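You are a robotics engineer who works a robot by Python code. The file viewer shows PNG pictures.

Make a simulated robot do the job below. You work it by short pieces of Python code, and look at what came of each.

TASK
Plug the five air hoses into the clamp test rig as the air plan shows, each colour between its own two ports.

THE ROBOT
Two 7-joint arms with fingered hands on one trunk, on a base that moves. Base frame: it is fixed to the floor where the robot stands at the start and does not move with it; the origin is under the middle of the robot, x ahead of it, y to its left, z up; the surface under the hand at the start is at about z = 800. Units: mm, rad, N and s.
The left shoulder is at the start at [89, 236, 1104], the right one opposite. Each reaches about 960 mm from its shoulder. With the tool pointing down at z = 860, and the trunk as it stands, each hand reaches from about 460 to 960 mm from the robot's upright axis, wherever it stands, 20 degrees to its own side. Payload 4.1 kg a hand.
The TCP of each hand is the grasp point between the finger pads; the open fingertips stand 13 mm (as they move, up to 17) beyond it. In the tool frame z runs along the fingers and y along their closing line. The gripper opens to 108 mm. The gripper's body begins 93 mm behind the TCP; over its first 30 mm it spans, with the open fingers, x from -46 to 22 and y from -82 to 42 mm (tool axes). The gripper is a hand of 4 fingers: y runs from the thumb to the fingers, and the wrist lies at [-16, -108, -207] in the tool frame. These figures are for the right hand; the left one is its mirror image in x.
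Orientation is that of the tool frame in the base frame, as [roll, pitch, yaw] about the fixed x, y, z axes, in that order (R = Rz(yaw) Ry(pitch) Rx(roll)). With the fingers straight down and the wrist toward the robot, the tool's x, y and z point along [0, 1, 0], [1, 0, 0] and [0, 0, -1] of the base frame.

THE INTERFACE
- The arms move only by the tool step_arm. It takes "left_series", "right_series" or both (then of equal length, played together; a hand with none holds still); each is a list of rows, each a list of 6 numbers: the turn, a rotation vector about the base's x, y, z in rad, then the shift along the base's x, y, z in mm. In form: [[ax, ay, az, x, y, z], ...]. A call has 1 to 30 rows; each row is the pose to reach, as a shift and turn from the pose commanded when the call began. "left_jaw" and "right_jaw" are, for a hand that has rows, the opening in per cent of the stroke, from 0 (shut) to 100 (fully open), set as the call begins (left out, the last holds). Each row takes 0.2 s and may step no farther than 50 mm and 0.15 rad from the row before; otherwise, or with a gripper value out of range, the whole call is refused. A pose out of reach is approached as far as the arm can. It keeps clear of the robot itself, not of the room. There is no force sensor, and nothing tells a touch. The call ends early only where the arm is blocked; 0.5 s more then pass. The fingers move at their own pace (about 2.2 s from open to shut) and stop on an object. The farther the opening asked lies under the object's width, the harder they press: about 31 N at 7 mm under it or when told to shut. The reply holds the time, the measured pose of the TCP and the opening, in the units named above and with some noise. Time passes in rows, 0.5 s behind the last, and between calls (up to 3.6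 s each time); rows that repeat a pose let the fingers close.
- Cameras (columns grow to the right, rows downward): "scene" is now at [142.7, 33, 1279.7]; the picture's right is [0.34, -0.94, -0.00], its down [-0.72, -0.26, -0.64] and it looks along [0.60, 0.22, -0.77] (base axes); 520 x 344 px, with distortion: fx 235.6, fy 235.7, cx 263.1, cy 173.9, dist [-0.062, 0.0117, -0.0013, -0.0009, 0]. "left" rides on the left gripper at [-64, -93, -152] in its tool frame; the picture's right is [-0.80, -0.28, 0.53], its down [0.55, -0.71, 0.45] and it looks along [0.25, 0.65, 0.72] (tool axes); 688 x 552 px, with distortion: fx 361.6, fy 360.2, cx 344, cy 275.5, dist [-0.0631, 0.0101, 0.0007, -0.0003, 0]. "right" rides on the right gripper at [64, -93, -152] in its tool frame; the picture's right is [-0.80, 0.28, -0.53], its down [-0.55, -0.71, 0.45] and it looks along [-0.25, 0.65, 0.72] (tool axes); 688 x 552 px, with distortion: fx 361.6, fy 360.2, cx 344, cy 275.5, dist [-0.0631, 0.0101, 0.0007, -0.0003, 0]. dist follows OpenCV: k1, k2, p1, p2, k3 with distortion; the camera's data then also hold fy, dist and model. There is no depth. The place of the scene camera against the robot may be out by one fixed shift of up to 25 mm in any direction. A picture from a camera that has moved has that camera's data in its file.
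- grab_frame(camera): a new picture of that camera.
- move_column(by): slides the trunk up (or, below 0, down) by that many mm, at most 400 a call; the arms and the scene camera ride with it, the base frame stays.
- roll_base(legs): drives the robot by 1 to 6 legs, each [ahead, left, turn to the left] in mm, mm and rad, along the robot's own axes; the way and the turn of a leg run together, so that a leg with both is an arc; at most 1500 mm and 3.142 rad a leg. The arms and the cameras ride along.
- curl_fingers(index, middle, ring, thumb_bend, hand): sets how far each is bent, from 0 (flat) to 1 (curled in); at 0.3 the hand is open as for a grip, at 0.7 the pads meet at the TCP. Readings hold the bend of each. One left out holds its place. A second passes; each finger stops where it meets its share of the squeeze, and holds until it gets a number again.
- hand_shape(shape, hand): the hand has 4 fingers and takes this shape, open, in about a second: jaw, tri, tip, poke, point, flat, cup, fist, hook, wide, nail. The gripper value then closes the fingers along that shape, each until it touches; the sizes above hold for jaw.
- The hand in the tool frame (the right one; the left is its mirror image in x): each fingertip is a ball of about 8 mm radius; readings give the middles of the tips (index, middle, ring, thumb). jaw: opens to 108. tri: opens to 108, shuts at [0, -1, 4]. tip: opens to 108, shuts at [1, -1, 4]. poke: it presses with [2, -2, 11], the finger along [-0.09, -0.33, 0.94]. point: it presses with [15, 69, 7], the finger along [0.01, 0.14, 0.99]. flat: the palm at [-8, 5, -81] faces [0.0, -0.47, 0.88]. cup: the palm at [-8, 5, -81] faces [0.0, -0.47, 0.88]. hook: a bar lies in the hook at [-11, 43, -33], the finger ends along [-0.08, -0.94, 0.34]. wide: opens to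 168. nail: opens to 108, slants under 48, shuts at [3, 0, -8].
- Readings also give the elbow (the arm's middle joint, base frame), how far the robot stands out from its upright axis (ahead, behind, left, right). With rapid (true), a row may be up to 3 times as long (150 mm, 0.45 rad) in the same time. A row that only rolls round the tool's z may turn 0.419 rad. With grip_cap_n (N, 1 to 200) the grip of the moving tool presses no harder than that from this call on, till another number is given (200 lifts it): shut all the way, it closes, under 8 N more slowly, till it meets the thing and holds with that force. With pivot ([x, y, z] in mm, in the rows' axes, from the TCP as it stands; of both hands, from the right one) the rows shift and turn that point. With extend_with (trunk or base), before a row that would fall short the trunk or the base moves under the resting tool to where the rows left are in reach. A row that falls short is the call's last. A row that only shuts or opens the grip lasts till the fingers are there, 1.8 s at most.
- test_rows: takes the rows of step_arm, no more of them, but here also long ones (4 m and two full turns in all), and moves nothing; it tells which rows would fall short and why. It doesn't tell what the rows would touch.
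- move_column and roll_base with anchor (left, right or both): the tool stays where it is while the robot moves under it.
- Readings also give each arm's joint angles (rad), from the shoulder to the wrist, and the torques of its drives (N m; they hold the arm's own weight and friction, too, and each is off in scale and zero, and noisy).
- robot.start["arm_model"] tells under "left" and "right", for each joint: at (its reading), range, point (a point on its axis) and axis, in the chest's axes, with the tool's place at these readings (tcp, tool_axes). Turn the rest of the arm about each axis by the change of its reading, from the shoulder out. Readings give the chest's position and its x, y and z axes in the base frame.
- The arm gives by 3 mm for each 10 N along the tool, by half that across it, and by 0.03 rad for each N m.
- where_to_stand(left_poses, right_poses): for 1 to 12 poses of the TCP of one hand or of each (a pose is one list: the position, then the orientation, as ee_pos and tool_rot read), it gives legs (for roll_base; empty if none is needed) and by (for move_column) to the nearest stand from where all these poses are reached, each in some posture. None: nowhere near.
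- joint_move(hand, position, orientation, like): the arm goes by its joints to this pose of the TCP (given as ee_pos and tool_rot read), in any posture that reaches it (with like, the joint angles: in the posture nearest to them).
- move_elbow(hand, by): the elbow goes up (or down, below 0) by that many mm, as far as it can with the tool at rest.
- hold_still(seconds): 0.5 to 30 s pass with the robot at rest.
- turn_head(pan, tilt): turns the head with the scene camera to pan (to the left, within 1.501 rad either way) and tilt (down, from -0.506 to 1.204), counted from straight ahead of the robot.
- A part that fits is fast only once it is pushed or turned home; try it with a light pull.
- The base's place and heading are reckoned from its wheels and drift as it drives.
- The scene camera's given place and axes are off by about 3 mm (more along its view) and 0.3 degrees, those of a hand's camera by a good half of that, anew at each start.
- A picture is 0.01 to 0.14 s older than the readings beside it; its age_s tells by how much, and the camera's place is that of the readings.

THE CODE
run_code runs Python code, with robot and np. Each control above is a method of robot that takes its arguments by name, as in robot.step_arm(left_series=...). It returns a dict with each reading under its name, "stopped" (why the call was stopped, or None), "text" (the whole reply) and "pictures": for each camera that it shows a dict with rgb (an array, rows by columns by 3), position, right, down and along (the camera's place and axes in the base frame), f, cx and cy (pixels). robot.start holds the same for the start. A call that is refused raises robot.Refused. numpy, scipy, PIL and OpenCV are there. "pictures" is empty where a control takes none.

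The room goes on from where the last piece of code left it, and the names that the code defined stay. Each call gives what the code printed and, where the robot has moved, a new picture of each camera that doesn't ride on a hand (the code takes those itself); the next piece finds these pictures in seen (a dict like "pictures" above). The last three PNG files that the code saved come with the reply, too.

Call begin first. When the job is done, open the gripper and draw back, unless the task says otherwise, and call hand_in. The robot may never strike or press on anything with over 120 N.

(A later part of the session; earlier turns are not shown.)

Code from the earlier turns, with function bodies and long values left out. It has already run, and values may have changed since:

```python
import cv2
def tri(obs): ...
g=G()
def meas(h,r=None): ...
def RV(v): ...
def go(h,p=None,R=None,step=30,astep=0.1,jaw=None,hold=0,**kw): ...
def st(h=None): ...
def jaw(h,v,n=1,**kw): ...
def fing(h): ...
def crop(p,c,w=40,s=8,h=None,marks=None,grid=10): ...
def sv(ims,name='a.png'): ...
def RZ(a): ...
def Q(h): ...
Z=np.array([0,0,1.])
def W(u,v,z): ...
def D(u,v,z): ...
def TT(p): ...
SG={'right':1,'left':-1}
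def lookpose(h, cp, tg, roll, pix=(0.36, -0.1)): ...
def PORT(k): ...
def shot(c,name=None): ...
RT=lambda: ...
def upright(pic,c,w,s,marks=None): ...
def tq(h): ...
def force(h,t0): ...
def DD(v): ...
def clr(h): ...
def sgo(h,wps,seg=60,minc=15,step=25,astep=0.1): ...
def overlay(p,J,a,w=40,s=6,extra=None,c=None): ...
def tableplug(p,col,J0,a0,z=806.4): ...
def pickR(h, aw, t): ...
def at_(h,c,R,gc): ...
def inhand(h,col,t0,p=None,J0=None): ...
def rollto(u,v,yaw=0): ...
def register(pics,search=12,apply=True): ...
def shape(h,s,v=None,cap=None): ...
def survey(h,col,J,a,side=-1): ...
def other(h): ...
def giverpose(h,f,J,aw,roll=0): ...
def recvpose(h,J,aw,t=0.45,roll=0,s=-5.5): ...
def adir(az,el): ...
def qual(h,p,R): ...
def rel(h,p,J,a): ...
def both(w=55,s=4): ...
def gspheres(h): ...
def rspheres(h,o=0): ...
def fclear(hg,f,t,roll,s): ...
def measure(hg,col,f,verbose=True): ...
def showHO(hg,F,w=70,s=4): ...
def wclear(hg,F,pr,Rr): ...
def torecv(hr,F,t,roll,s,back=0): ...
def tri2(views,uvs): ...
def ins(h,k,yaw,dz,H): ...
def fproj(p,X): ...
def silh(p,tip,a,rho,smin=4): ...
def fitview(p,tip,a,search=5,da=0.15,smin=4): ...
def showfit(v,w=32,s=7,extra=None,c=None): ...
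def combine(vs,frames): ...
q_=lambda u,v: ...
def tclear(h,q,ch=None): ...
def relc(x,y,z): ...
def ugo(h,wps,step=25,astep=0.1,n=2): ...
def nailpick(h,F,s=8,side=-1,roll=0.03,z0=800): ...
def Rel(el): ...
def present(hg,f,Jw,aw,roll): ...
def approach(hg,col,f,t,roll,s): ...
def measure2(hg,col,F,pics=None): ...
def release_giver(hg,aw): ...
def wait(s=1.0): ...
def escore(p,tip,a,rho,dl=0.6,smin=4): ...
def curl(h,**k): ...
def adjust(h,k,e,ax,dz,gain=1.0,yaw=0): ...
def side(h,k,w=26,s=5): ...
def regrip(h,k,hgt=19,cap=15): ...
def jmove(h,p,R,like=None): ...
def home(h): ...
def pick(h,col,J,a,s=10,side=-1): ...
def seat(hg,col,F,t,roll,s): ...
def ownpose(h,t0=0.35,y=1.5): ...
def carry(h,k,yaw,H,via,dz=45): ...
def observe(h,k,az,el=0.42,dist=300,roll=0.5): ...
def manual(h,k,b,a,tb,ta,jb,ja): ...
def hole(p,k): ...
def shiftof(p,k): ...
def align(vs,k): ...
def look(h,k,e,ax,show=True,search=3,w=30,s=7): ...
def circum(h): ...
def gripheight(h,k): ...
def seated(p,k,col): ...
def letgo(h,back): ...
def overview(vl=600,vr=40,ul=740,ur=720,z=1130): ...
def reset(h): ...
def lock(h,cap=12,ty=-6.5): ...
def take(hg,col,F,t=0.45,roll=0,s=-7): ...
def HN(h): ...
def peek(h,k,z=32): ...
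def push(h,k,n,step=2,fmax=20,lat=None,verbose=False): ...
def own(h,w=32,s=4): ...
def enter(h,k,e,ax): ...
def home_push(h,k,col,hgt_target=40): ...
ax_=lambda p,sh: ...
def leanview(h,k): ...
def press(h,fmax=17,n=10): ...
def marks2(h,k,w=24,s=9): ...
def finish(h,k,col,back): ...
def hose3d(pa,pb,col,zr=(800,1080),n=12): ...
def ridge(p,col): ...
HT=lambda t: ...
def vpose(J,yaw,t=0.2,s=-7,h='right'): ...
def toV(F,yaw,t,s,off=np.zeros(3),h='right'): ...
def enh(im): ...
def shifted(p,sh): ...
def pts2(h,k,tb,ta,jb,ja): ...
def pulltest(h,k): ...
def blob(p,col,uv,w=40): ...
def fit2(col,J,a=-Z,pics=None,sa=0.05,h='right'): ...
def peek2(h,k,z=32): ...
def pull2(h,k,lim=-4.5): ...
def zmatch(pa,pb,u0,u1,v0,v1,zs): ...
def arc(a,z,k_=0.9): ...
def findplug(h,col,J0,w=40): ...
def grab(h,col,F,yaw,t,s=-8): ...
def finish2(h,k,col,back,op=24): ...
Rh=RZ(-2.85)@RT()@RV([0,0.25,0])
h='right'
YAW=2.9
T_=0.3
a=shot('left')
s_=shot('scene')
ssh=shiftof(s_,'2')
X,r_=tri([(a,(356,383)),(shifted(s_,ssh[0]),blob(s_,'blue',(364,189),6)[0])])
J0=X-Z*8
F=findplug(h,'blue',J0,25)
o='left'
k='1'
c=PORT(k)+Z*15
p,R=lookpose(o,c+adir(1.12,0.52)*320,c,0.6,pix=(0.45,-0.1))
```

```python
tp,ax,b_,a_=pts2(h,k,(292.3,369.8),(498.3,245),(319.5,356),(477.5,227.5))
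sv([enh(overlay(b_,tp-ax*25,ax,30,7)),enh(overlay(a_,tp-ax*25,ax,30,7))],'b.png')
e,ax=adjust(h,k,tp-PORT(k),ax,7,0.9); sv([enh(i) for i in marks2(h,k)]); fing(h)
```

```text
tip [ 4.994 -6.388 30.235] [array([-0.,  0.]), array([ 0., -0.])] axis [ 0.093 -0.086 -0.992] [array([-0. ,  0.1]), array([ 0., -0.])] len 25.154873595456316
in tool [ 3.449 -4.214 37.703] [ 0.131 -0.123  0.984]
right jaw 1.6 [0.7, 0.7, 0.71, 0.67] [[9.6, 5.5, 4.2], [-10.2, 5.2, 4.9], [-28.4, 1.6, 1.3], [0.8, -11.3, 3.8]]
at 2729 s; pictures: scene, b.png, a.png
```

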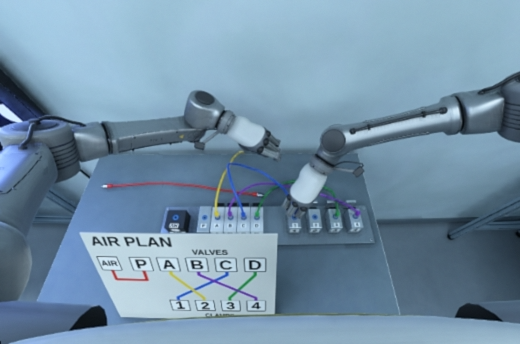

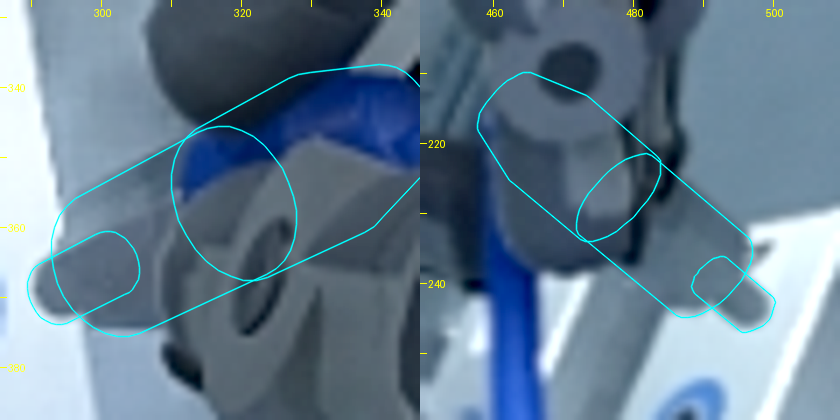

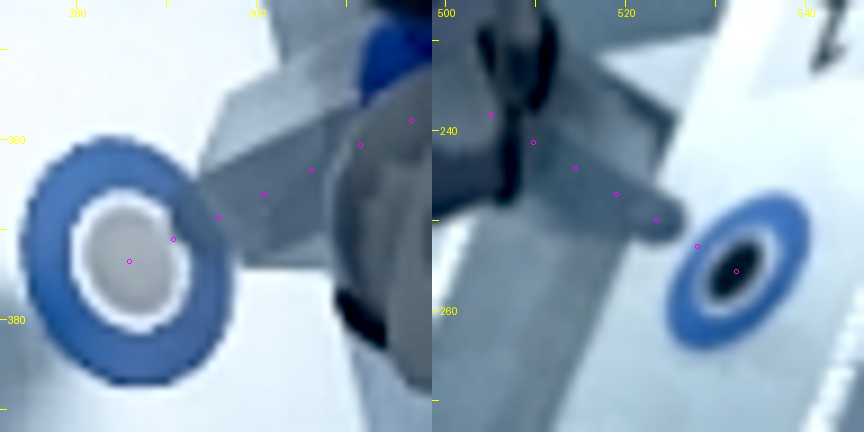

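```python
def drive(h,k):
    go(h,g.cmd[h][0]-Z*3); g.t0=None; z0=meas(h)[0][2]; ims=push(h,k,8,2,fmax=6.5); m=[enh(i) for i in marks2(h,k,24,6)]; d=z0-meas(h)[0][2]; print('travel',d,DD(force(h,g.t0)))
    if d<7: print('stopped early'); sv(m); return
    press(h,15.5,7); fing(h); sv(m+[enh(i) for i in marks2(h,k,24,6)]+[side(h,k,30,5)])
drive(h,k)
```

```text
(z,F) [(903.6, -0.0), (901.7, -0.9), (900.7, 1.3), (898.2, 4.3), (897.9, 5.2), (895.3, 7.0)]
travel 10.0 [ 0.393 -0.271  7.047]
(dz,F) [(0.0, 10.4), (1.8, 10.4), (0.4, 12.8), (1.6, 12.6), (2.2, 12.8), (1.0, 10.1), (2.1, 11.1)]
right jaw 0.8 [0.7, 0.71, 0.71, 0.68] [[8.7, 5.7, 3.6], [-10.8, 4.8, 3.8], [-28.4, 1.6, 1.3], [1.0, -9.5, 3.1]]
at 2749 s; pictures: scene, a.png
```

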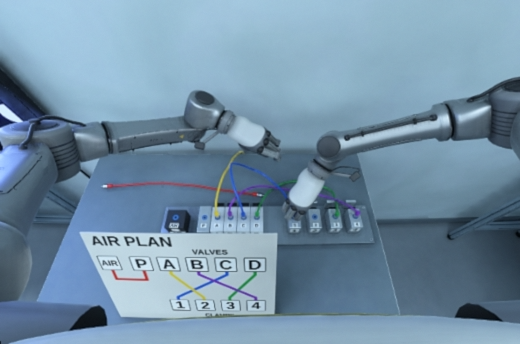

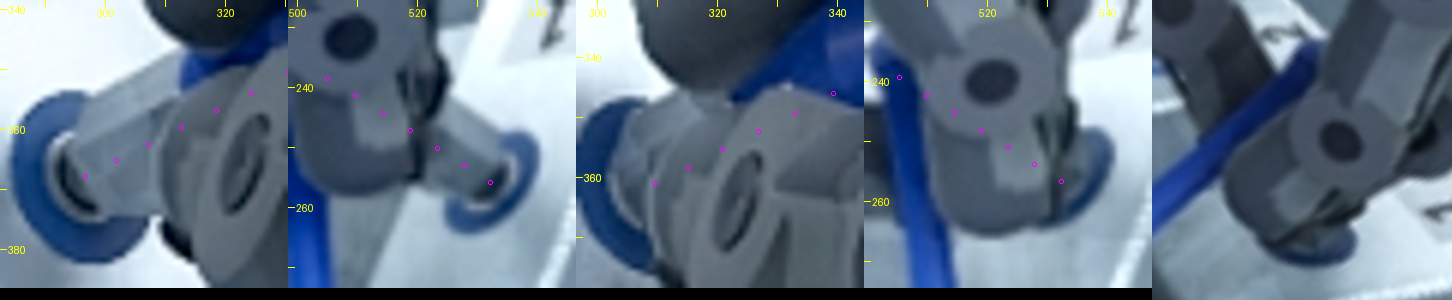

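```python
go(h,g.cmd[h][0]+Z*3); ims=home_push(h,k,'blue',42); sv([enh(i) for i in ims]); sv([enh(i) for i in marks2(h,k,30,7)],'b.png')
```

```text
right fingers 16.2 [0.62, 0.66, 0.71, 0.66] [[8.4, 15.9, 6.2], [-9.9, 11.9, 3.8], [-28.4, 1.6, 1.3], [-0.1, -13.1, 3.0]]
grip height 20.1 centre [-0.66   1.149]
right fingers 0.0 [0.7, 0.71, 0.71, 0.71] [[8.0, 6.6, 4.2], [-10.2, 4.7, 3.2], [-28.4, 1.6, 1.3], [0.8, -6.3, 3.0]]
(dz,F) [(2.0, -0.1), (3.1, 2.4), (1.2, 2.8), (0.3, 4.3), (-0.4, 8.2), (0.4, 12.7), (2.6, 12.5), (-0.1, 17.7)]
right fingers 0.2 [0.71, 0.71, 0.71, 0.7] [[7.4, 4.6, 2.9], [-10.6, 4.6, 1.6], [-28.4, 1.6, 1.3], [0.8, -7.8, 2.6]]
at 2765 s; pictures: scene, a.png, b.png
```

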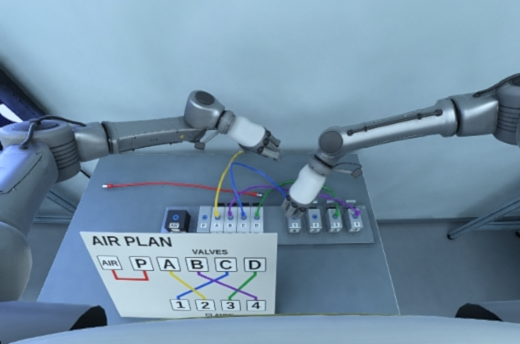

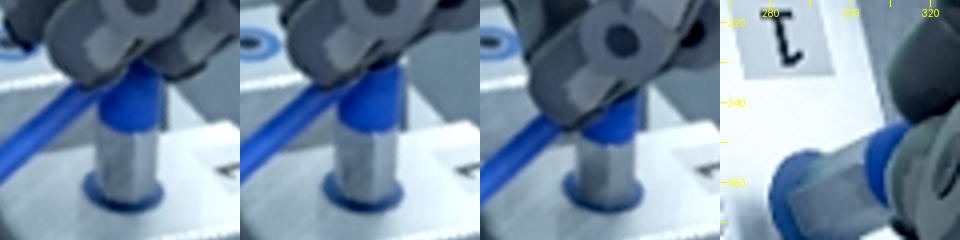

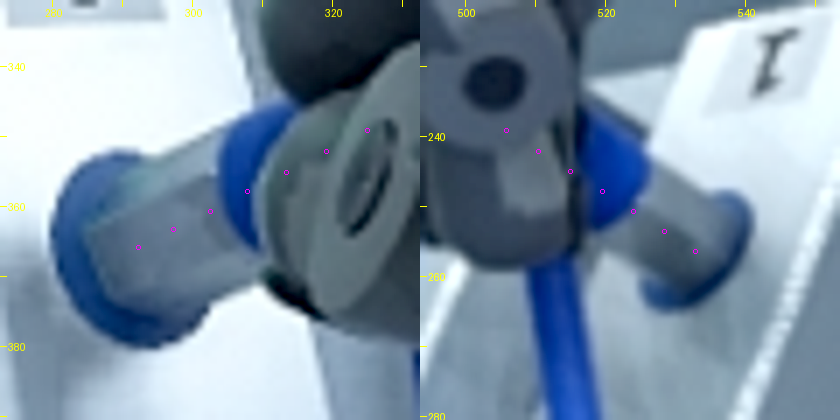

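```python
def finish3(h,k,col,back,op=24):
    go(h,g.cmd[h][0]+Z*7,step=3); wait(0.5)
    curl(h,index=0.64,middle=0.65,ring=0.68,thumb_bend=0.655)
    hg_=gripheight(h,k); print('grip',DD(hg_))
    go(h,g.cmd[h][0]+Z*(21-hg_[2]),step=4); wait(0.6)
    jaw(h,0,5,grip_cap_n=14); wait(0.8); fing(h); g.t0=tq(h); finish2b(h,k,col,back,op)
def finish2b(h,k,col,back,op=24):
    i1=side(h,k,30,4); i2=pull2(h,k)
    go(h,g.cmd[h][0]-Z*2); jaw(h,op,4); wait(0.5); p0=g.cmd[h][0]
    print(sgo(h,[(p0+Z*50,None),(p0+back*0.3+Z*130,None),(p0+back+Z*210,None)],step=10)); wait(1)
    p=shot(other(h)); print('seated',seated(p,k,col)); sv([enh(i1),enh(i2),enh(upright(p,PORT(k)+Z*16,30,6)),cv2.resize(p['rgb'],None,fx=.7,fy=.7,interpolation=cv2.INTER_AREA)])
finish3(h,k,'blue',D(20,-100,0)); g.done.append('1')
```

```text
right fingers 16.2 [0.64, 0.65, 0.68, 0.65] [[9.1, 15.4, 4.8], [-9.8, 14.0, 4.6], [-27.5, 9.7, 0.0], [0.5, -15.2, 2.6]]
grip [-0.783  0.765 33.695]
right jaw 3.8 [0.69, 0.69, 0.71, 0.69] [[8.4, 8.7, 4.4], [-9.9, 9.2, 4.3], [-28.2, 2.7, 0.1], [0.8, -10.5, 3.1]]
pull [-3.1, -4.6]
True
seated (16.1, 60)
at 2786 s; pictures: scene, a.png
```

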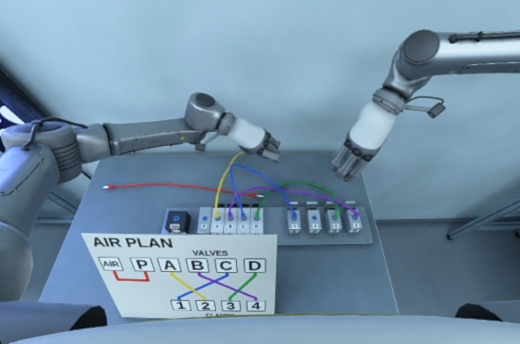

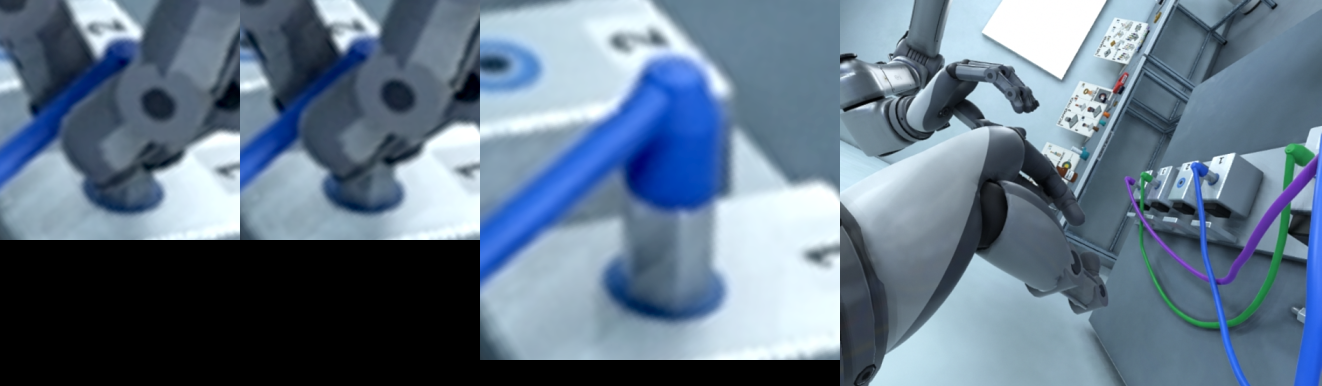

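```python
o='left'; print(sgo(o,[(g.cmd[o][0]+D(-10,60,130),None),(W(700,400,1160),None)])); reset(o)
h='right'; print(sgo(h,[(W(670,-200,1160),None)])); reset(h)
shape('left','tip',22,11); shape('right','tip',20,10)
Ry_=RZ(1.5)@RT()
print(sgo(h,[(W(760,-50,1120),RZ(0.8)@RT()),(W(800,130,1060),Ry_)])); wait(1); b1=shot(h)
print(sgo(h,[(W(800,235,1060),Ry_)])); wait(1); b2=shot(h); print(clr(h))
for col in ('yellow','blue'):
    P_=hose3d(b2,b1,col,n=18,zr=(800,960)); P_=P_[P_[:,3]<45]; print(col); print(np.round(P_[np.argsort(P_[:,0])]))
sv([b1['rgb'],b2['rgb']])
```

```text
True
left [ 768.5  436.  1099. ] [3.04  0.002 1.452] w 23.8 q [ 0.906  1.756 -1.506  2.351  0.304 -0.7    1.583] elb [426.0, 686.7, 1443.8] err [-1.004  0.702  0.2  ] [-0.002 -0.001 -0.001]
True
right [ 674.8 -360.8 1098.7] [3.042 0.001 1.458] w 25.1 q [ 0.951  1.733 -1.543  2.344  0.314 -0.709  1.573] elb [286.1, -525.3, 1445.2] err [-0.066  0.402  0.3  ] [-0.001  0.001  0.005]
True
True
[255.  51.]
yellow
[[613. 268. 890.  38.]
 [636. 266. 927.  16.]
 [645. 266. 929.  15.]
 [654. 265. 930.  14.]
 [664. 262. 934.  16.]
 [673. 261. 934.  15.]
 [681. 259. 934.  14.]
 [690. 259. 932.  17.]
 [699. 257. 932.  15.]
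 [708. 256. 930.  14.]
 [717. 253. 931.  11.]
 [744. 250. 911.  12.]
 [774. 242. 903.  17.]
 [784. 239. 901.  18.]
 [796. 238. 895.  18.]
 [807. 236. 890.  19.]
 [819. 233. 883.  21.]
 [834. 232. 871.  23.]
 [845. 227. 866.  26.]
 [858. 222. 857.  26.]
 [874. 219. 845.  25.]]
blue
[[575. 293. 781.  18.]
 [635. 220. 922.  19.]
 [643. 205. 946.  16.]
 [651. 210. 948.  15.]
 [661. 213. 953.  14.]
 [669. 215. 955.  11.]
 [677. 218. 955.  11.]
 [685. 221. 956.  11.]
 [693. 222. 957.   8.]
 [701. 225. 957.   8.]
 [710. 226. 957.   9.]
 [718. 228. 955.  11.]
 [727. 229. 954.  13.]
 [735. 229. 954.  12.]
 [744. 228. 952.  13.]
 [753. 229. 942.  18.]
 [754. 116. 859.  21.]
 [758. 122. 860.  26.]
 [762. 226. 924.  30.]
 [763. 128. 862.  31.]
 [767. 135. 864.  32.]
 [767. 217. 918.  43.]
 [770. 142. 867.  36.]]
at 2827 s; pictures: scene, a.png
```

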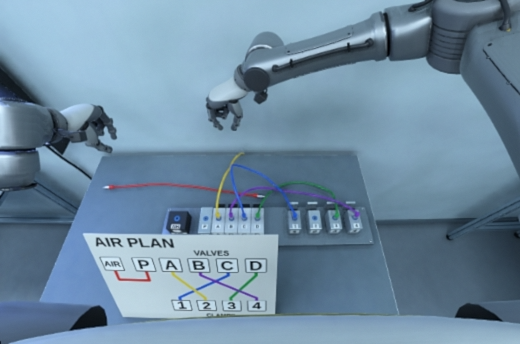

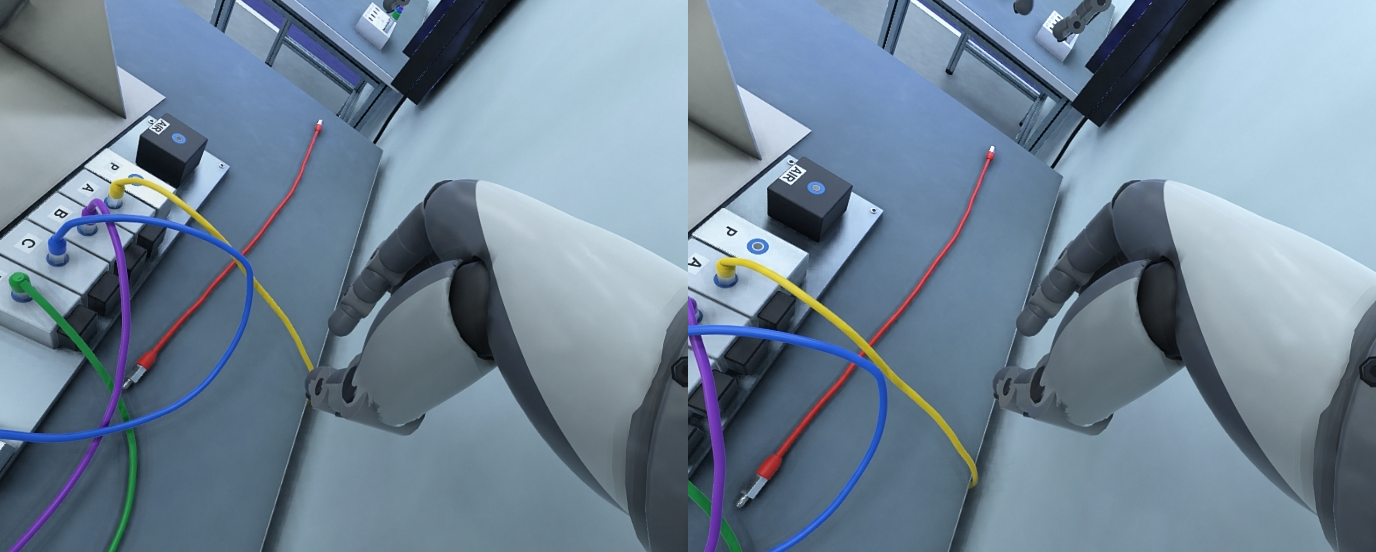

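```python
jaw(h,18,3,grip_cap_n=9); Ry_=RZ(1.36)@RT(); c=W(812,236,0)*[1,1,0]
print(sgo(h,[(c+D(10,0,0)+Z*980,Ry_),(c+Z*888,Ry_)],step=8)); wait(0.8); i0=crop(shot(h),(320,340),55,3); print(clr(h))
jaw(h,0,5,grip_cap_n=9); wait(0.7); fing(h); i1=crop(shot(h),(320,340),55,3)
sgo(h,[(W(800,255,925),None)],step=6); wait(0.5); fing(h); i2=crop(shot(h),(320,340),55,3); sv([i0,i1,i2])
o='left'; c=W(790,270,900); p,R=lookpose(o,c+adir(1.75,0.5)*480,c,0.3,pix=(0.45,-0.1)); print(np.round(TT(p)),qual(o,p,R))
print(sgo(o,[(p,R)],step=20)); wait(0.8); sv(shot(o)['rgb'],'b.png'); print(clr(o))
```

```text
True
[208.  41.]
right tip 0.0 [0.67, 1.0, 1.0, 0.7] [[0.8, 6.2, 4.8], [-8.6, -2.4, -63.5], [-26.8, -4.7, -71.1], [-0.2, -10.6, 4.5]]
right tip 0.0 [0.67, 1.0, 1.0, 0.7] [[0.8, 6.2, 4.8], [-8.6, -2.4, -63.5], [-26.8, -4.7, -71.1], [-0.2, -10.6, 4.5]]
[ 830.  556. 1052.] m 0.31 clr [193.  44.] q [ 0.66  1.17 -1.03  0.92 -0.31  1.25  1.06]
True
[208.  46.]
at 2850 s; pictures: scene, a.png, b.png
```

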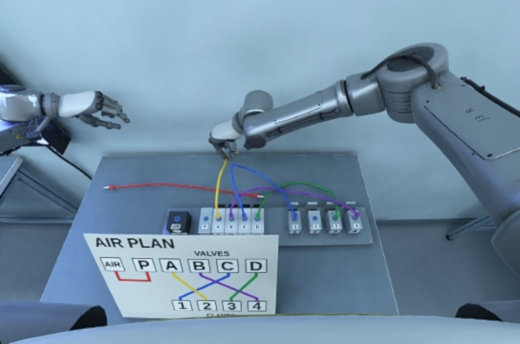

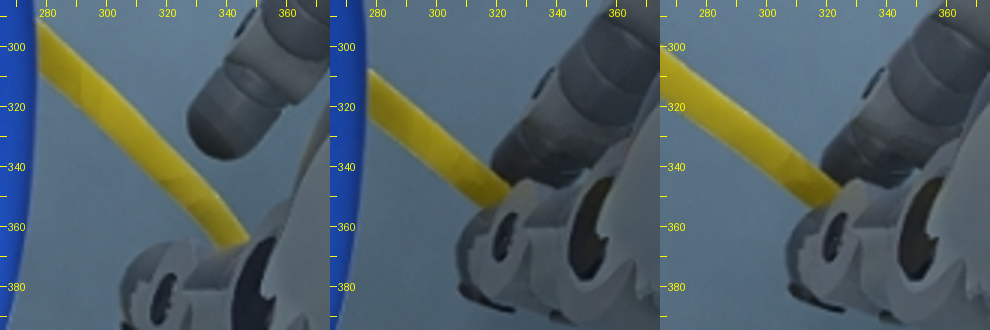

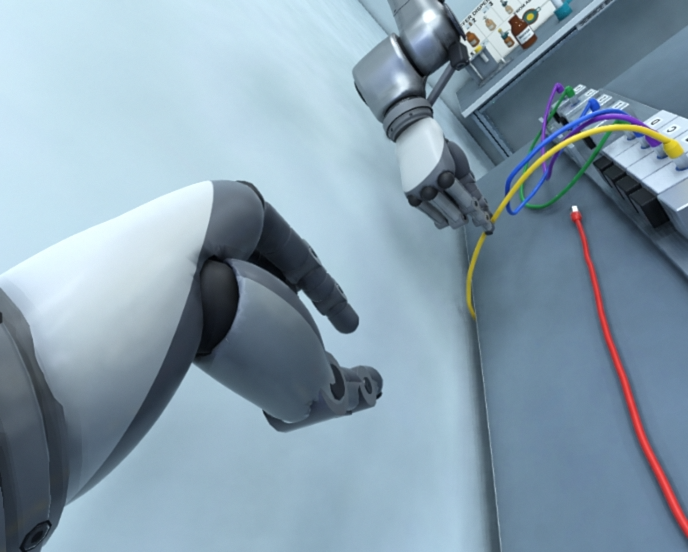

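```python
ims=[]
for P_,yw in (((760,295,985),1.4),((715,305,995),1.45),((680,305,995),1.45)):
    print(sgo(h,[(W(*P_),RZ(yw)@RT())],step=6,astep=0.05),np.linalg.norm(W(*P_)-PORT('A')-Z*35)); wait(0.8); ims.append(shot('left')['rgb'][50:500,350:]); fing(h)
sv(ims+[shot(h)['rgb']]); st(h); print(clr(h))
```

```text
True 178.74148445290288
right tip 0.0 [0.67, 1.0, 1.0, 0.7] [[1.7, 5.7, 4.7], [-8.6, -2.4, -63.5], [-26.8, -4.7, -71.1], [-0.2, -10.6, 4.5]]
True 150.47476413879133
right tip 0.0 [0.67, 1.0, 1.0, 0.7] [[1.7, 5.7, 4.7], [-8.6, -2.4, -63.5], [-26.8, -4.7, -71.1], [-0.2, -10.6, 4.5]]
True 127.61917819287541
right tip 0.0 [0.67, 1.0, 1.0, 0.7] [[1.7, 5.7, 4.7], [-8.6, -2.4, -63.5], [-26.8, -4.7, -71.1], [-0.2, -10.6, 4.5]]
right [709.2 226.3 995.2] [-3.138 -0.002  2.902] w 0.0 q [ 1.374  0.353 -1.7    1.815  0.911 -0.609  0.583] elb [636.0, -204.3, 1311.0] err [-0.165  0.507  0.2  ] [-0.003  0.003 -0.001]
[117. 175.]
at 2861 s; pictures: scene, a.png
```

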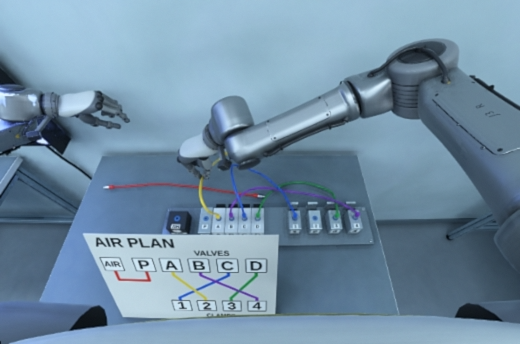

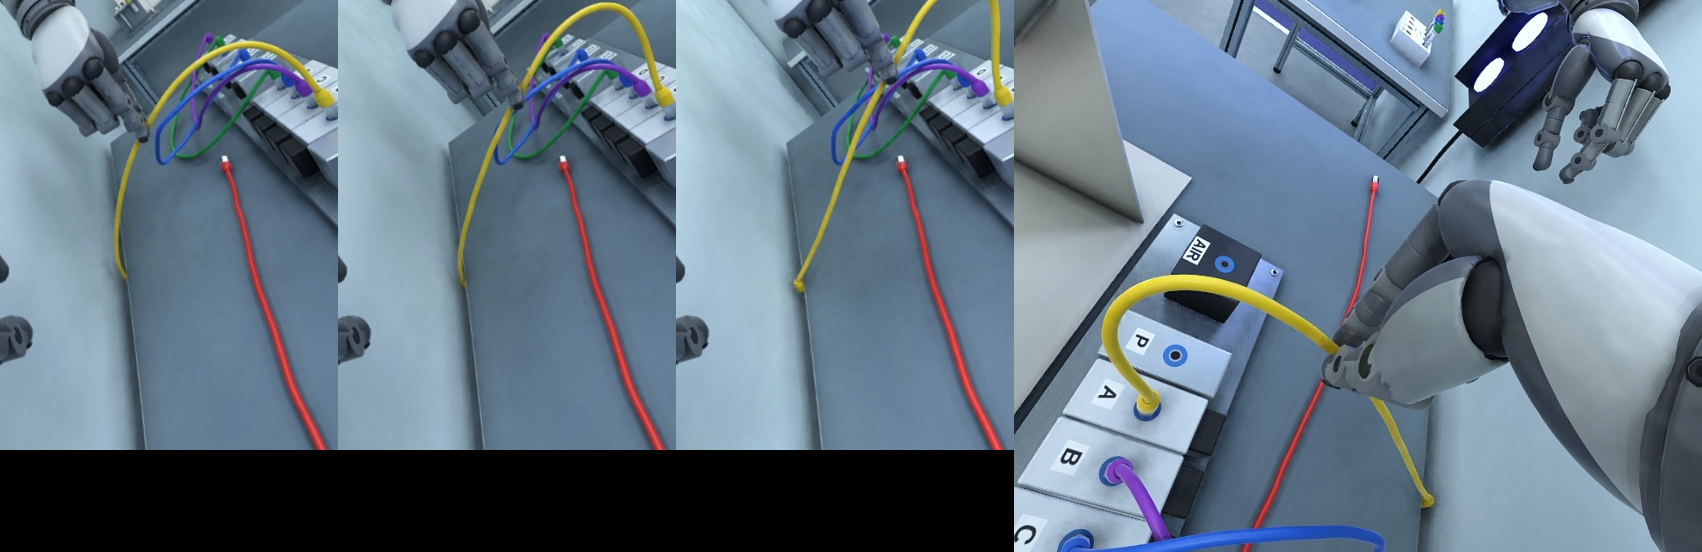

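```python
def hsph(h,p,R):
    k_=SG[h]; S_=[((-16*k_,-108,-207),50),((-16*k_,-75,-163),45),((-14*k_,-40,-120),42),((-14*k_,0,-100),38),((-5*k_,-45,-60),20),((64*k_,-93,-158),30),((30*k_,-100,-180),18)]
    S_+=[((x*k_,y,z),14) for x in (10,-10,-30) for y,z in ((35,-100),(30,-70),(0,-60))]+[((8*k_,45,-60),12),((4*k_,30,-25),11),((0,-28,-25),11),((0,0,0),18)]
    return np.array([p+R@np.array(c,float) for c,r_ in S_]),np.array([r_ for c,r_ in S_])
def hgap(pl,Rl,pr,Rr):
    A,ra=hsph('left',pl,Rl); B,rb=hsph('right',pr,Rr); return round(float((np.linalg.norm(A[:,None]-B[None],axis=2)-ra[:,None]-rb[None]).min()),1)
Rl_=RZ(-1.85)@RT(); pl=W(792,270,908)
for yw,ln in ((1.45,0),(1.2,0),(1.2,0.25),(1.45,0.3)):
    R_=RV(g.V*-ln)@RZ(yw)@RT(); print(yw,ln,DD(R_[:,2]),hgap(pl,Rl_,g.cmd[h][0],R_),hgap(pl+Z*50,Rl_,g.cmd[h][0],R_),qual(h,g.cmd[h][0],R_))
```

```text
1.45 0 [ 0.  0. -1.] 18.7 18.4 m 0.72 clr [117. 171.] q [ 1.37  0.35 -1.7   1.8   0.92 -0.59  0.57]
1.2 0 [ 0.  0. -1.] 22.4 21.0 m 0.68 clr [103. 172.] q [ 1.26  0.34 -1.63  1.84  0.68 -0.81  0.87]
1.2 0.25 [ 0.247 -0.    -0.969] 34.6 36.7 m 0.62 clr [ 57. 190.] q [ 1.17  0.32 -1.65  1.89  0.32 -0.97  0.93]
1.45 0.3 [ 0.296  0.    -0.955] 35.7 41.2 m 0.63 clr [ 64. 198.] q [ 1.26  0.33 -1.7   1.88  0.43 -0.82  0.72]
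at 2861 s; pictures: none, as the robot has not moved
```

```python
print(sgo(h,[(None,RV(g.V*-0.25)@RZ(1.4)@RT())],astep=0.05)); fing(h); wait(0.8); a0=shot('left'); b0=shot(h)
o='left'; print(qual(o,W(800,440,1010),Rl_),qual(o,pl,Rl_))
print(sgo(o,[(W(805,470,1020),Rl_),(W(805,370,965),Rl_)],step=12)); wait(1); a2=shot(o); print(clr(o),hgap(*g.cmd['left'],*g.cmd['right']))
for pa_,pb_ in ((a2,a0),(a2,b0)):
    P_=hose3d(pa_,pb_,'yellow',n=18,zr=(800,1060)); P_=P_[(P_[:,3]<45)&(P_[:,0]>720)]; print(np.round(P_[np.argsort(P_[:,0])]))
sv([b0['rgb'],a2['rgb']])
```

```text
True
right tip 0.0 [0.67, 1.0, 1.0, 0.7] [[1.7, 5.7, 4.7], [-8.6, -2.4, -63.5], [-26.8, -4.7, -71.1], [0.8, -12.1, 4.0]]
m 0.79 clr [221.  12.] q [ 1.07  1.08 -1.47  1.12 -0.78  1.22  1.24] m 0.85 clr [166.  20.] q [ 1.06  0.77 -1.59  1.1  -0.81  0.93  1.39]
True
[191.  11.] 62.2
[[722. 298. 968.  13.]
 [730. 298. 963.  13.]
 [737. 297. 958.  13.]
 [746. 297. 952.  13.]
 [754. 296. 944.  14.]
 [763. 296. 937.  13.]
 [772. 294. 929.  14.]
 [782. 294. 921.  15.]
 [792. 296. 911.  16.]
 [827. 291. 877.  17.]
 [841. 290. 863.  18.]]
[[730. 299. 964.   3.]
 [737. 298. 959.   4.]
 [746. 298. 952.   4.]
 [754. 297. 945.   4.]
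 [763. 296. 938.   6.]
 [772. 295. 930.   6.]
 [782. 295. 921.   6.]
 [792. 296. 912.   7.]
 [827. 292. 877.  10.]
 [841. 291. 864.  10.]]
at 2871 s; pictures: scene, a.png
```

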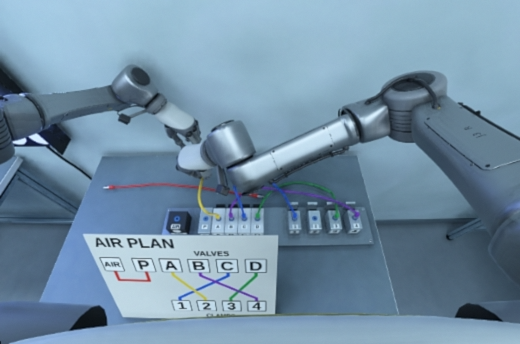

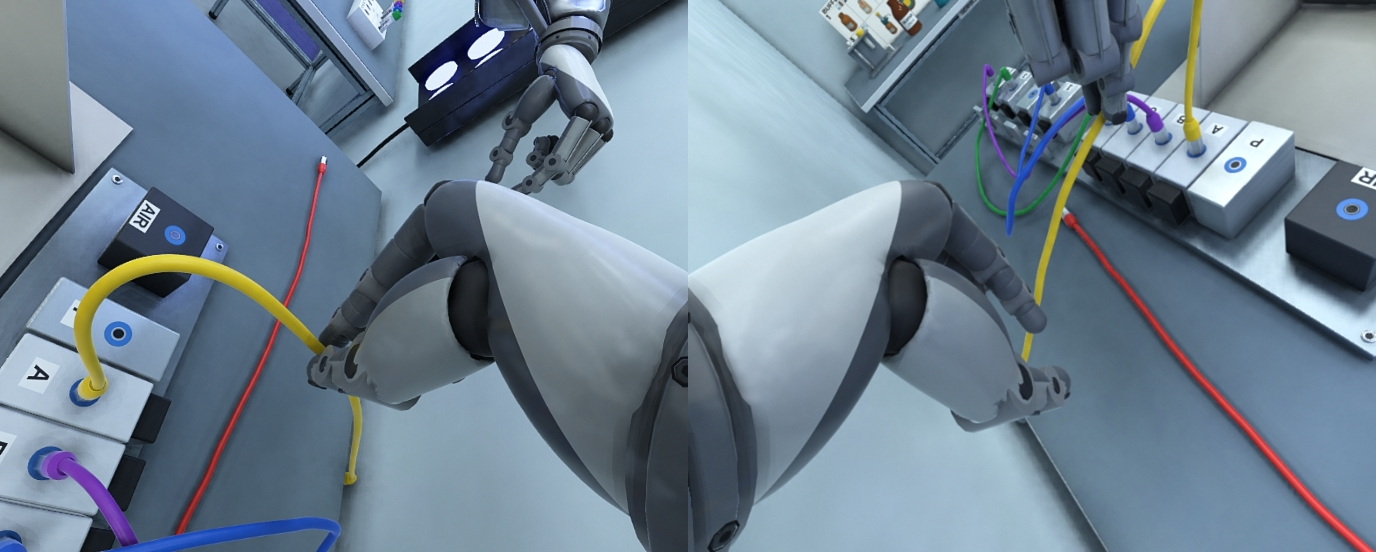

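```python
Rl_=RZ(-1.7)@RT(); c=W(792,295.5,0)*[1,1,0]; print(hgap(c+Z*916,Rl_,*g.cmd['right']),hgap(c+D(8,0,0)+Z*950,Rl_,*g.cmd['right']))
print(sgo(o,[(c+D(8,30,0)+Z*965,Rl_),(c+D(8,0,0)+Z*950,Rl_),(c+Z*916,Rl_)],step=8)); wait(0.8); i0=crop(shot(o),(365,340),55,3); print(clr(o))
jaw(o,0,6,grip_cap_n=9); wait(0.7); fing(o); i1=crop(shot(o),(365,340),55,3); sv([i0,i1,shot(o)['rgb']])
```

```text
35.9 41.5
True
[163.  38.]
left tip 0.0 [0.67, 1.0, 1.0, 0.7] [[-2.2, 6.2, 5.2], [9.3, -2.8, -63.9], [26.6, -3.9, -71.3], [-0.2, -12.1, 4.0]]
at 2880 s; pictures: scene, a.png
```

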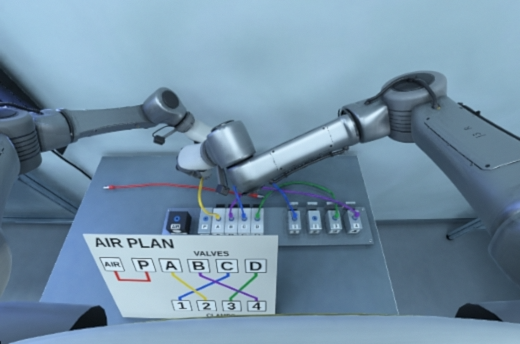

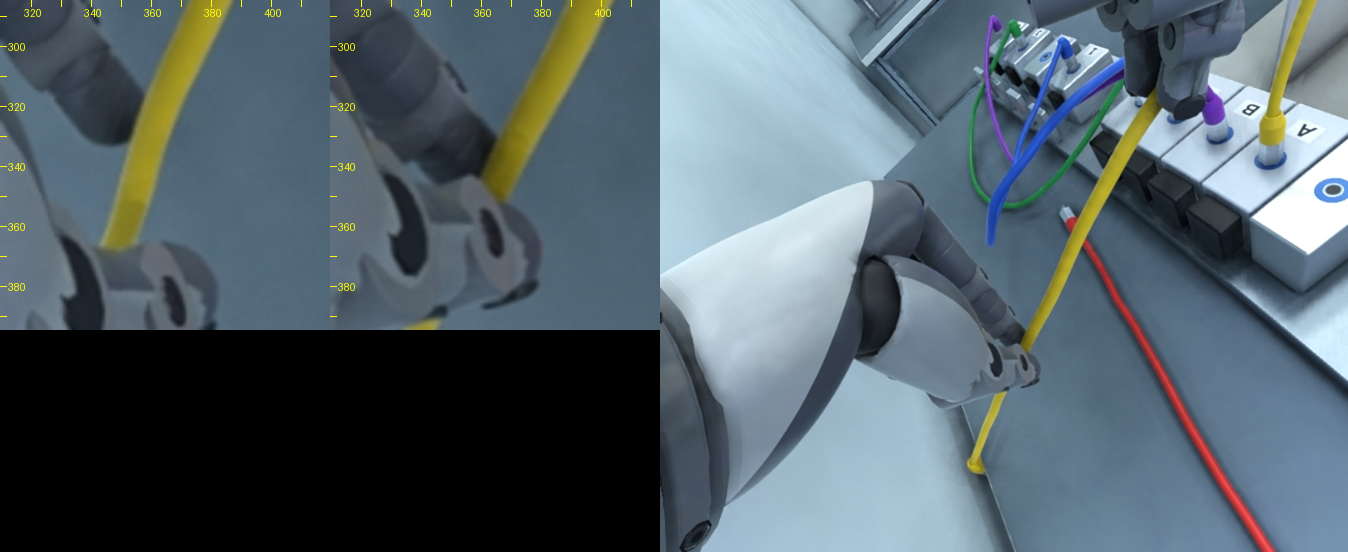

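```python
h='right'; jaw(h,36,5); wait(0.6)
print(sgo(h,[(g.cmd[h][0]+D(-5,0,60),None),(W(680,200,1130),RZ(1.2)@RT()),(W(700,-50,1140),RZ(1.2)@RT()),(W(695,-260,1110),RZ(1.3)@RT())],step=14)); wait(0.3); i0=shot(o)['rgb']
print(sgo(o,[(W(780,295,1000),None),(W(740,270,1100),RZ(-2.0)@RT()),(W(705,150,1125),RZ(-2.5)@RT()),(W(670,20,1085),Rh)],step=8,astep=0.05)); wait(1); fing(o); st(o)
shape(h,'jaw',40); YAW=2.9; T_=0.3
wps=[vpose(W(690,-270+30*s_,1100-60*s_),YAW*s_,T_*s_,h=h) for s_ in (0.6,0.8,1)]
print(sgo(h,wps,step=20)); wait(1); st(h); print(clr(h),clr(o),hgap(*g.cmd['left'],*g.cmd['right']))
a=shot('left'); b=shot('right'); sv([a['rgb'],b['rgb']])
```

```text
True
True
left tip 0.0 [0.66, 1.0, 1.0, 0.7] [[-2.2, 6.2, 5.2], [9.3, -2.8, -63.9], [26.6, -3.9, -71.3], [-0.2, -12.1, 4.0]]
left [ 666.6  -56.1 1084.9] [ 3.14  -0.25  -1.397] w 0.0 q [ 1.353  0.463 -1.431  1.4   -0.99   1.243  1.222] elb [701.1, 326.0, 1323.9] err [ 0.791 -0.064 -0.1  ] [-0.     0.002  0.   ]
True
right [ 657.2 -318.5 1049.9] [ 3.135  0.299 -1.931] w 43.7 q [ 1.216  1.307 -1.445  1.749  2.26  -1.484 -2.468] elb [444.4, -489.0, 1404.8] err [ 0.534 -0.122 -0.635] [0.001 0.006 0.002]
[356.  74.] [167.  97.] 202.2
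at 2937 s; pictures: scene, a.png
```

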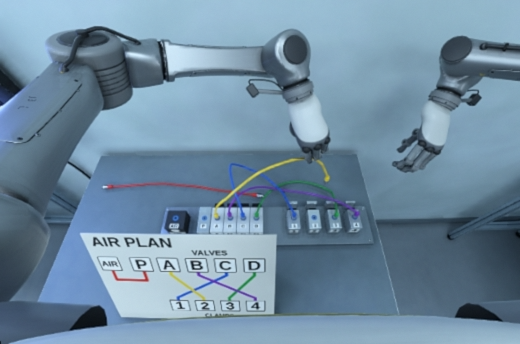

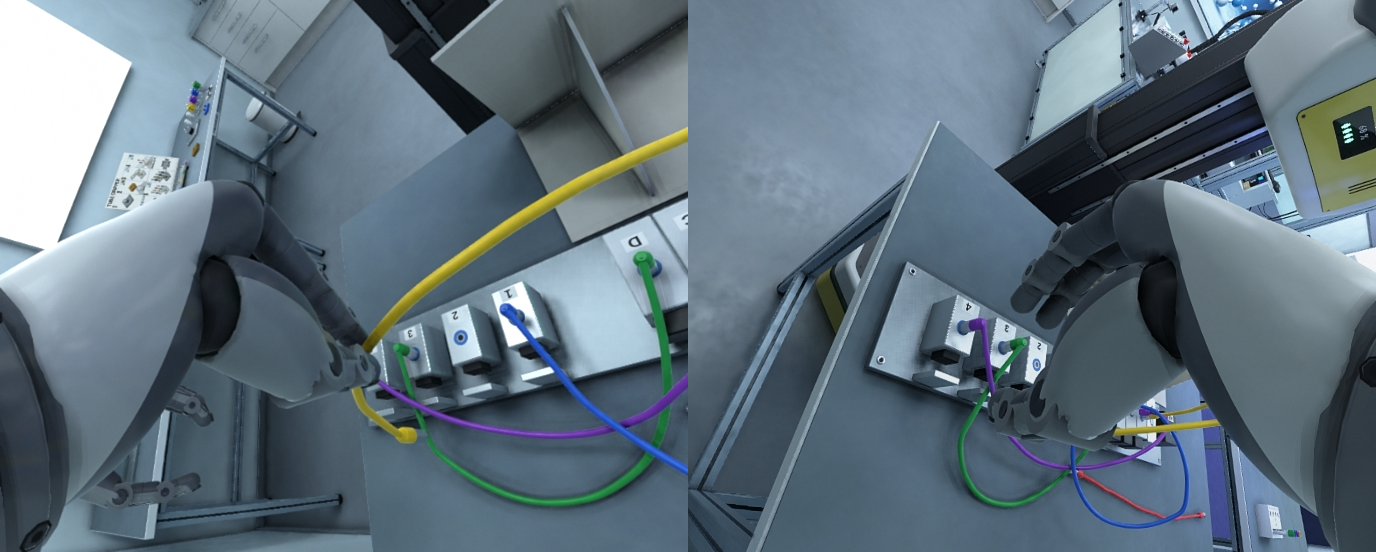

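```python
def rough(col,uv_s,uv_a):
    s_=shot('scene'); a=shot('left'); ssh=D(-1.3,14.8,-3.9)
    X,r_=tri([(a,blob(a,col,uv_a,18)[0]),(shifted(s_,ssh),blob(s_,col,uv_s,10)[0])]); print(TT(X),r_); return X,a,s_
X,a,s_=rough('yellow',(327,178),(406,435))
Rh2=RZ(-2.85)@RT()@RV([0,0.8,0]); print(qual(o,g.cmd[o][0],Rh2))
print(sgo(o,[(g.cmd[o][0]+D(0,0,-10),Rh2)],astep=0.05)); wait(2); fing(o); a=shot('left'); sv([a['rgb'],crop(shot('scene'),(320,170),60,4)])
```

```text
[699.36  -58.71  944.714] [array([-1.3,  0.9]), array([-0.4,  0.3])]
m 0.88 clr [148. 123.] q [ 1.05  0.63 -1.24  1.61 -1.    0.96  0.81]
True
left tip 0.0 [0.67, 1.0, 1.0, 0.7] [[-1.9, 5.9, 5.4], [9.3, -2.8, -63.9], [26.6, -3.9, -71.3], [-0.3, -12.2, 4.2]]
at 2946 s; pictures: scene, a.png
```

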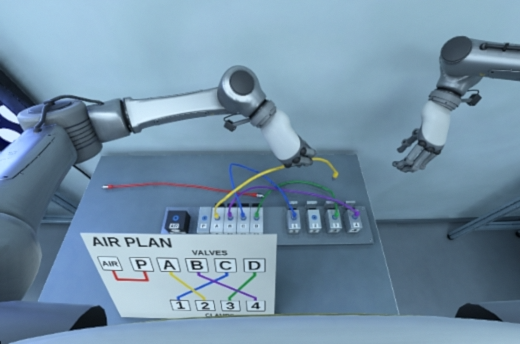

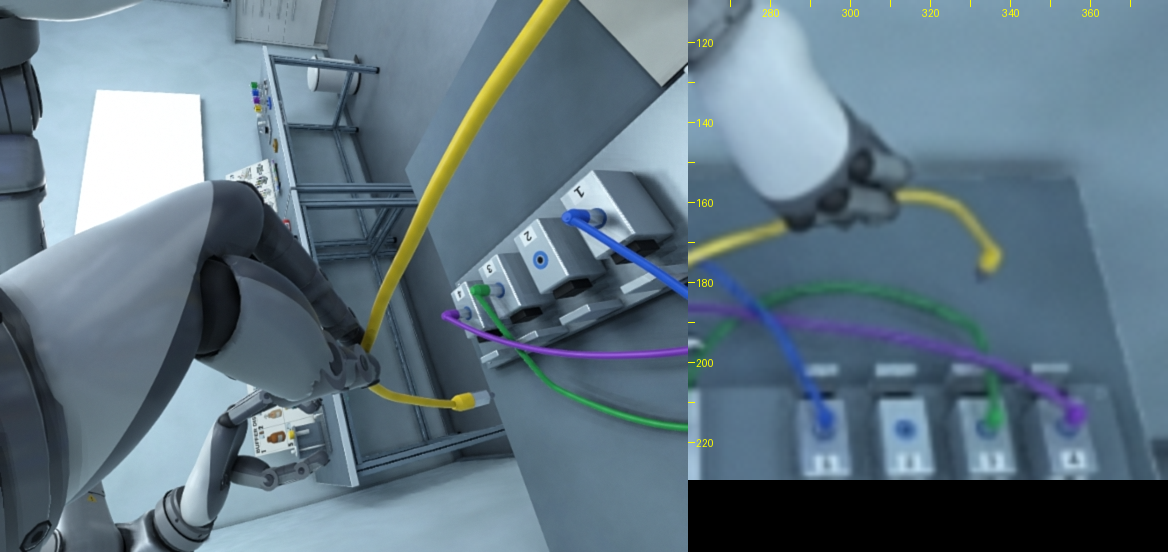

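```python
X,a,s_=rough('yellow',(335,174),(462,402)); J0=X-Z*8; h='right'
p,R=vpose(J0+D(14,-55,55),YAW,T_,h=h); print(qual(h,p,R),hgap(*g.cmd['left'],*vpose(J0,YAW,T_,h=h)))
print(sgo(h,[(p,R)],step=12)); wait(1.2); print(clr(h))
F=findplug(h,'yellow',J0,25)
```

```text
[704.612 -85.184 954.077] [array([-0.1,  0.2]), array([-0.,  0.])]
m 0.56 clr [288.  42.] q [ 1.22  1.08 -1.46  1.69  2.22 -1.38 -2.33] 68.3
True
[286.  45.]
(array([331, 366]), np.float64(8.153189100985502)) (array([461, 402]), np.float64(7.8916362491641685)) [704.919 -83.539 953.998] [array([ 0.1, -0.2]), array([0.1, 0.2])]
[705.536 -83.833 944.921] [ 0.009  0.023 -1.   ] [-0.632 -0.123  0.253] [76, 72]
at 2951 s; pictures: scene, a.png
```

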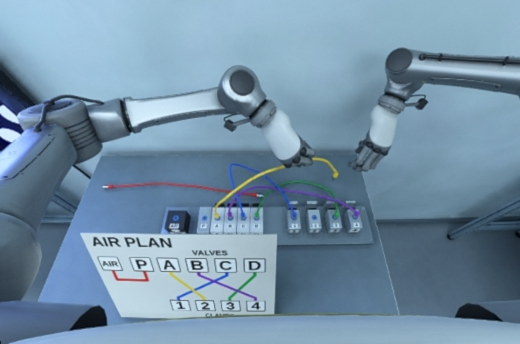

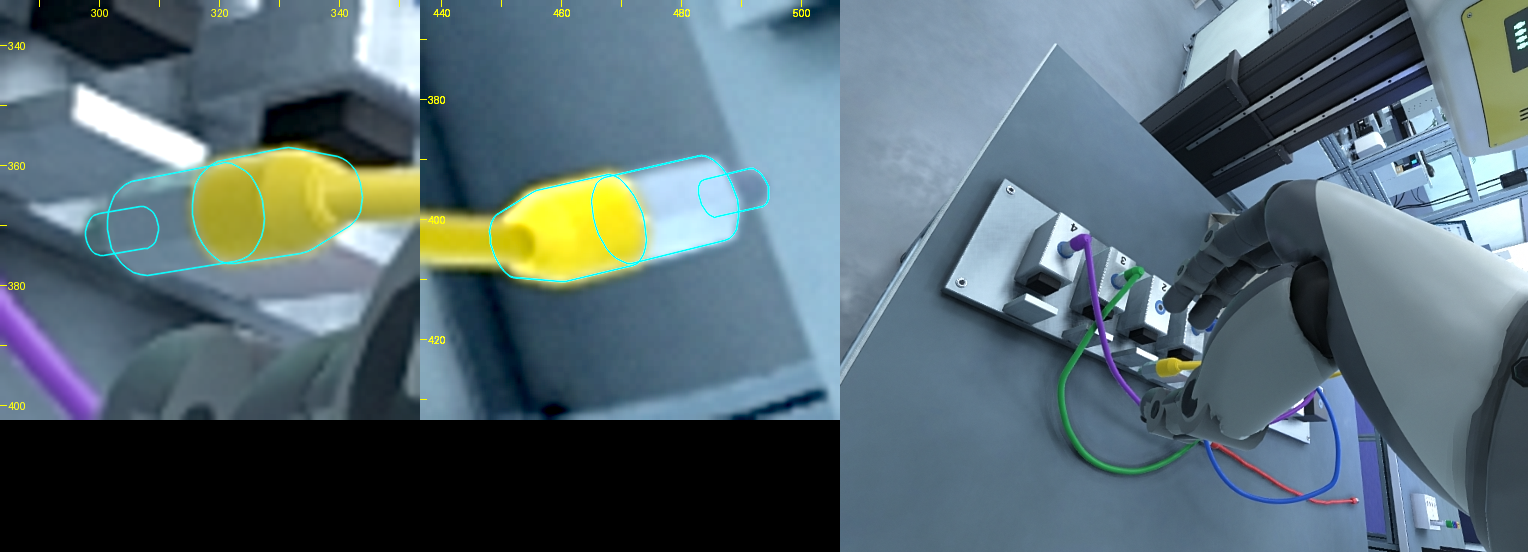

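```python
T_=0.35; print(grab(h,'yellow',F,YAW,T_))
```

```text
error [-0.326  0.292 -0.625] [109]
right jaw 5.1 [0.68, 0.7, 0.71, 0.66] [[8.2, 9.0, 4.8], [-10.3, 8.8, 4.7], [-27.4, 3.5, 0.3], [0.0, -13.2, 2.7]]
True
at 2961 s; pictures: scene, a.png
```

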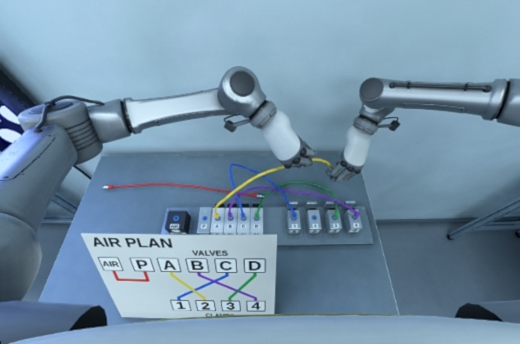

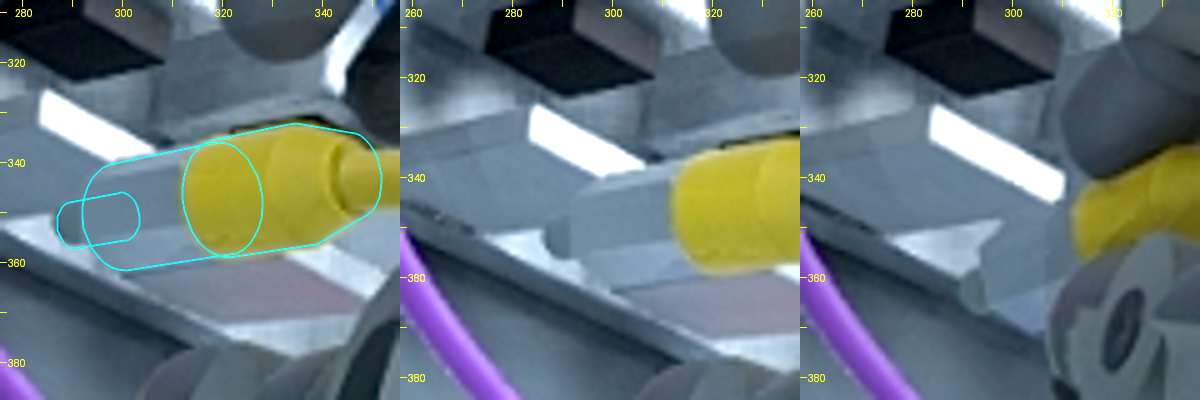

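```python
jaw(h,0,3,grip_cap_n=11); wait(0.5); fing(h)
o='left'; jaw(o,34,5); wait(0.4)
print(sgo(o,[(g.cmd[o][0]+D(0,25,50),None),(W(700,170,1170),RZ(-2.4)@RT()),(W(720,280,1150),RZ(-1.7)@RT())],step=12)); wait(0.3); fing(h)
k='2'; p,R=vpose(PORT(k)+Z*(25+32),2.5,0.15,-8,h=h); print(qual(h,p,R))
print(sgo(h,[(g.cmd[h][0]+D(-20,10,40),None),(p+D(10,-5,55),R),(p,R)],step=8,astep=0.05)); st(h); print(clr(h)); fing(h)
shape(o,'nail',22,5)
c=PORT(k)+Z*15; p,R=lookpose(o,c+adir(1.12,0.54)*320,c,0.6,pix=(0.45,-0.1)); print(np.round(TT(p)),qual(o,p,R))
print(sgo(o,[(p+D(-10,70,110),R),(p+Z*20,R)],step=15)); wait(1.2); print(clr(o)); peek2(h,k,35)
```

```text
right jaw 2.2 [0.69, 0.7, 0.72, 0.68] [[9.4, 7.3, 5.5], [-9.6, 5.7, 3.4], [-26.8, 1.5, 0.5], [0.9, -10.7, 2.6]]
True
right jaw 2.2 [0.69, 0.7, 0.72, 0.67] [[9.4, 7.3, 5.5], [-9.6, 5.7, 3.4], [-26.8, 1.5, 0.5], [0.9, -10.7, 2.6]]
m 0.43 clr [140. 171.] q [ 1.15  0.99 -1.65  2.09  1.86 -0.82 -1.54]
True
right [599.7 -98.8 930.2] [ 3.137  0.146 -2.332] w 2.2 q [ 1.155  1.004 -1.648  2.105  1.866 -0.819 -1.532] elb [512.4, -432.7, 1326.9] err [ 1.162 -0.962 -0.958] [ 0.     0.006 -0.001]
[139. 173.]
right jaw 2.2 [0.69, 0.7, 0.72, 0.67] [[9.4, 7.3, 5.5], [-10.0, 7.3, 3.7], [-26.8, 1.5, 0.5], [0.9, -10.7, 2.6]]
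[735.  40. 981.] m 0.77 clr [84. 62.] q [ 0.89  0.53 -1.25  1.24 -0.76  0.92  1.02]
True
[102.  64.]
at 2993 s; pictures: scene, a.png, b.png
```

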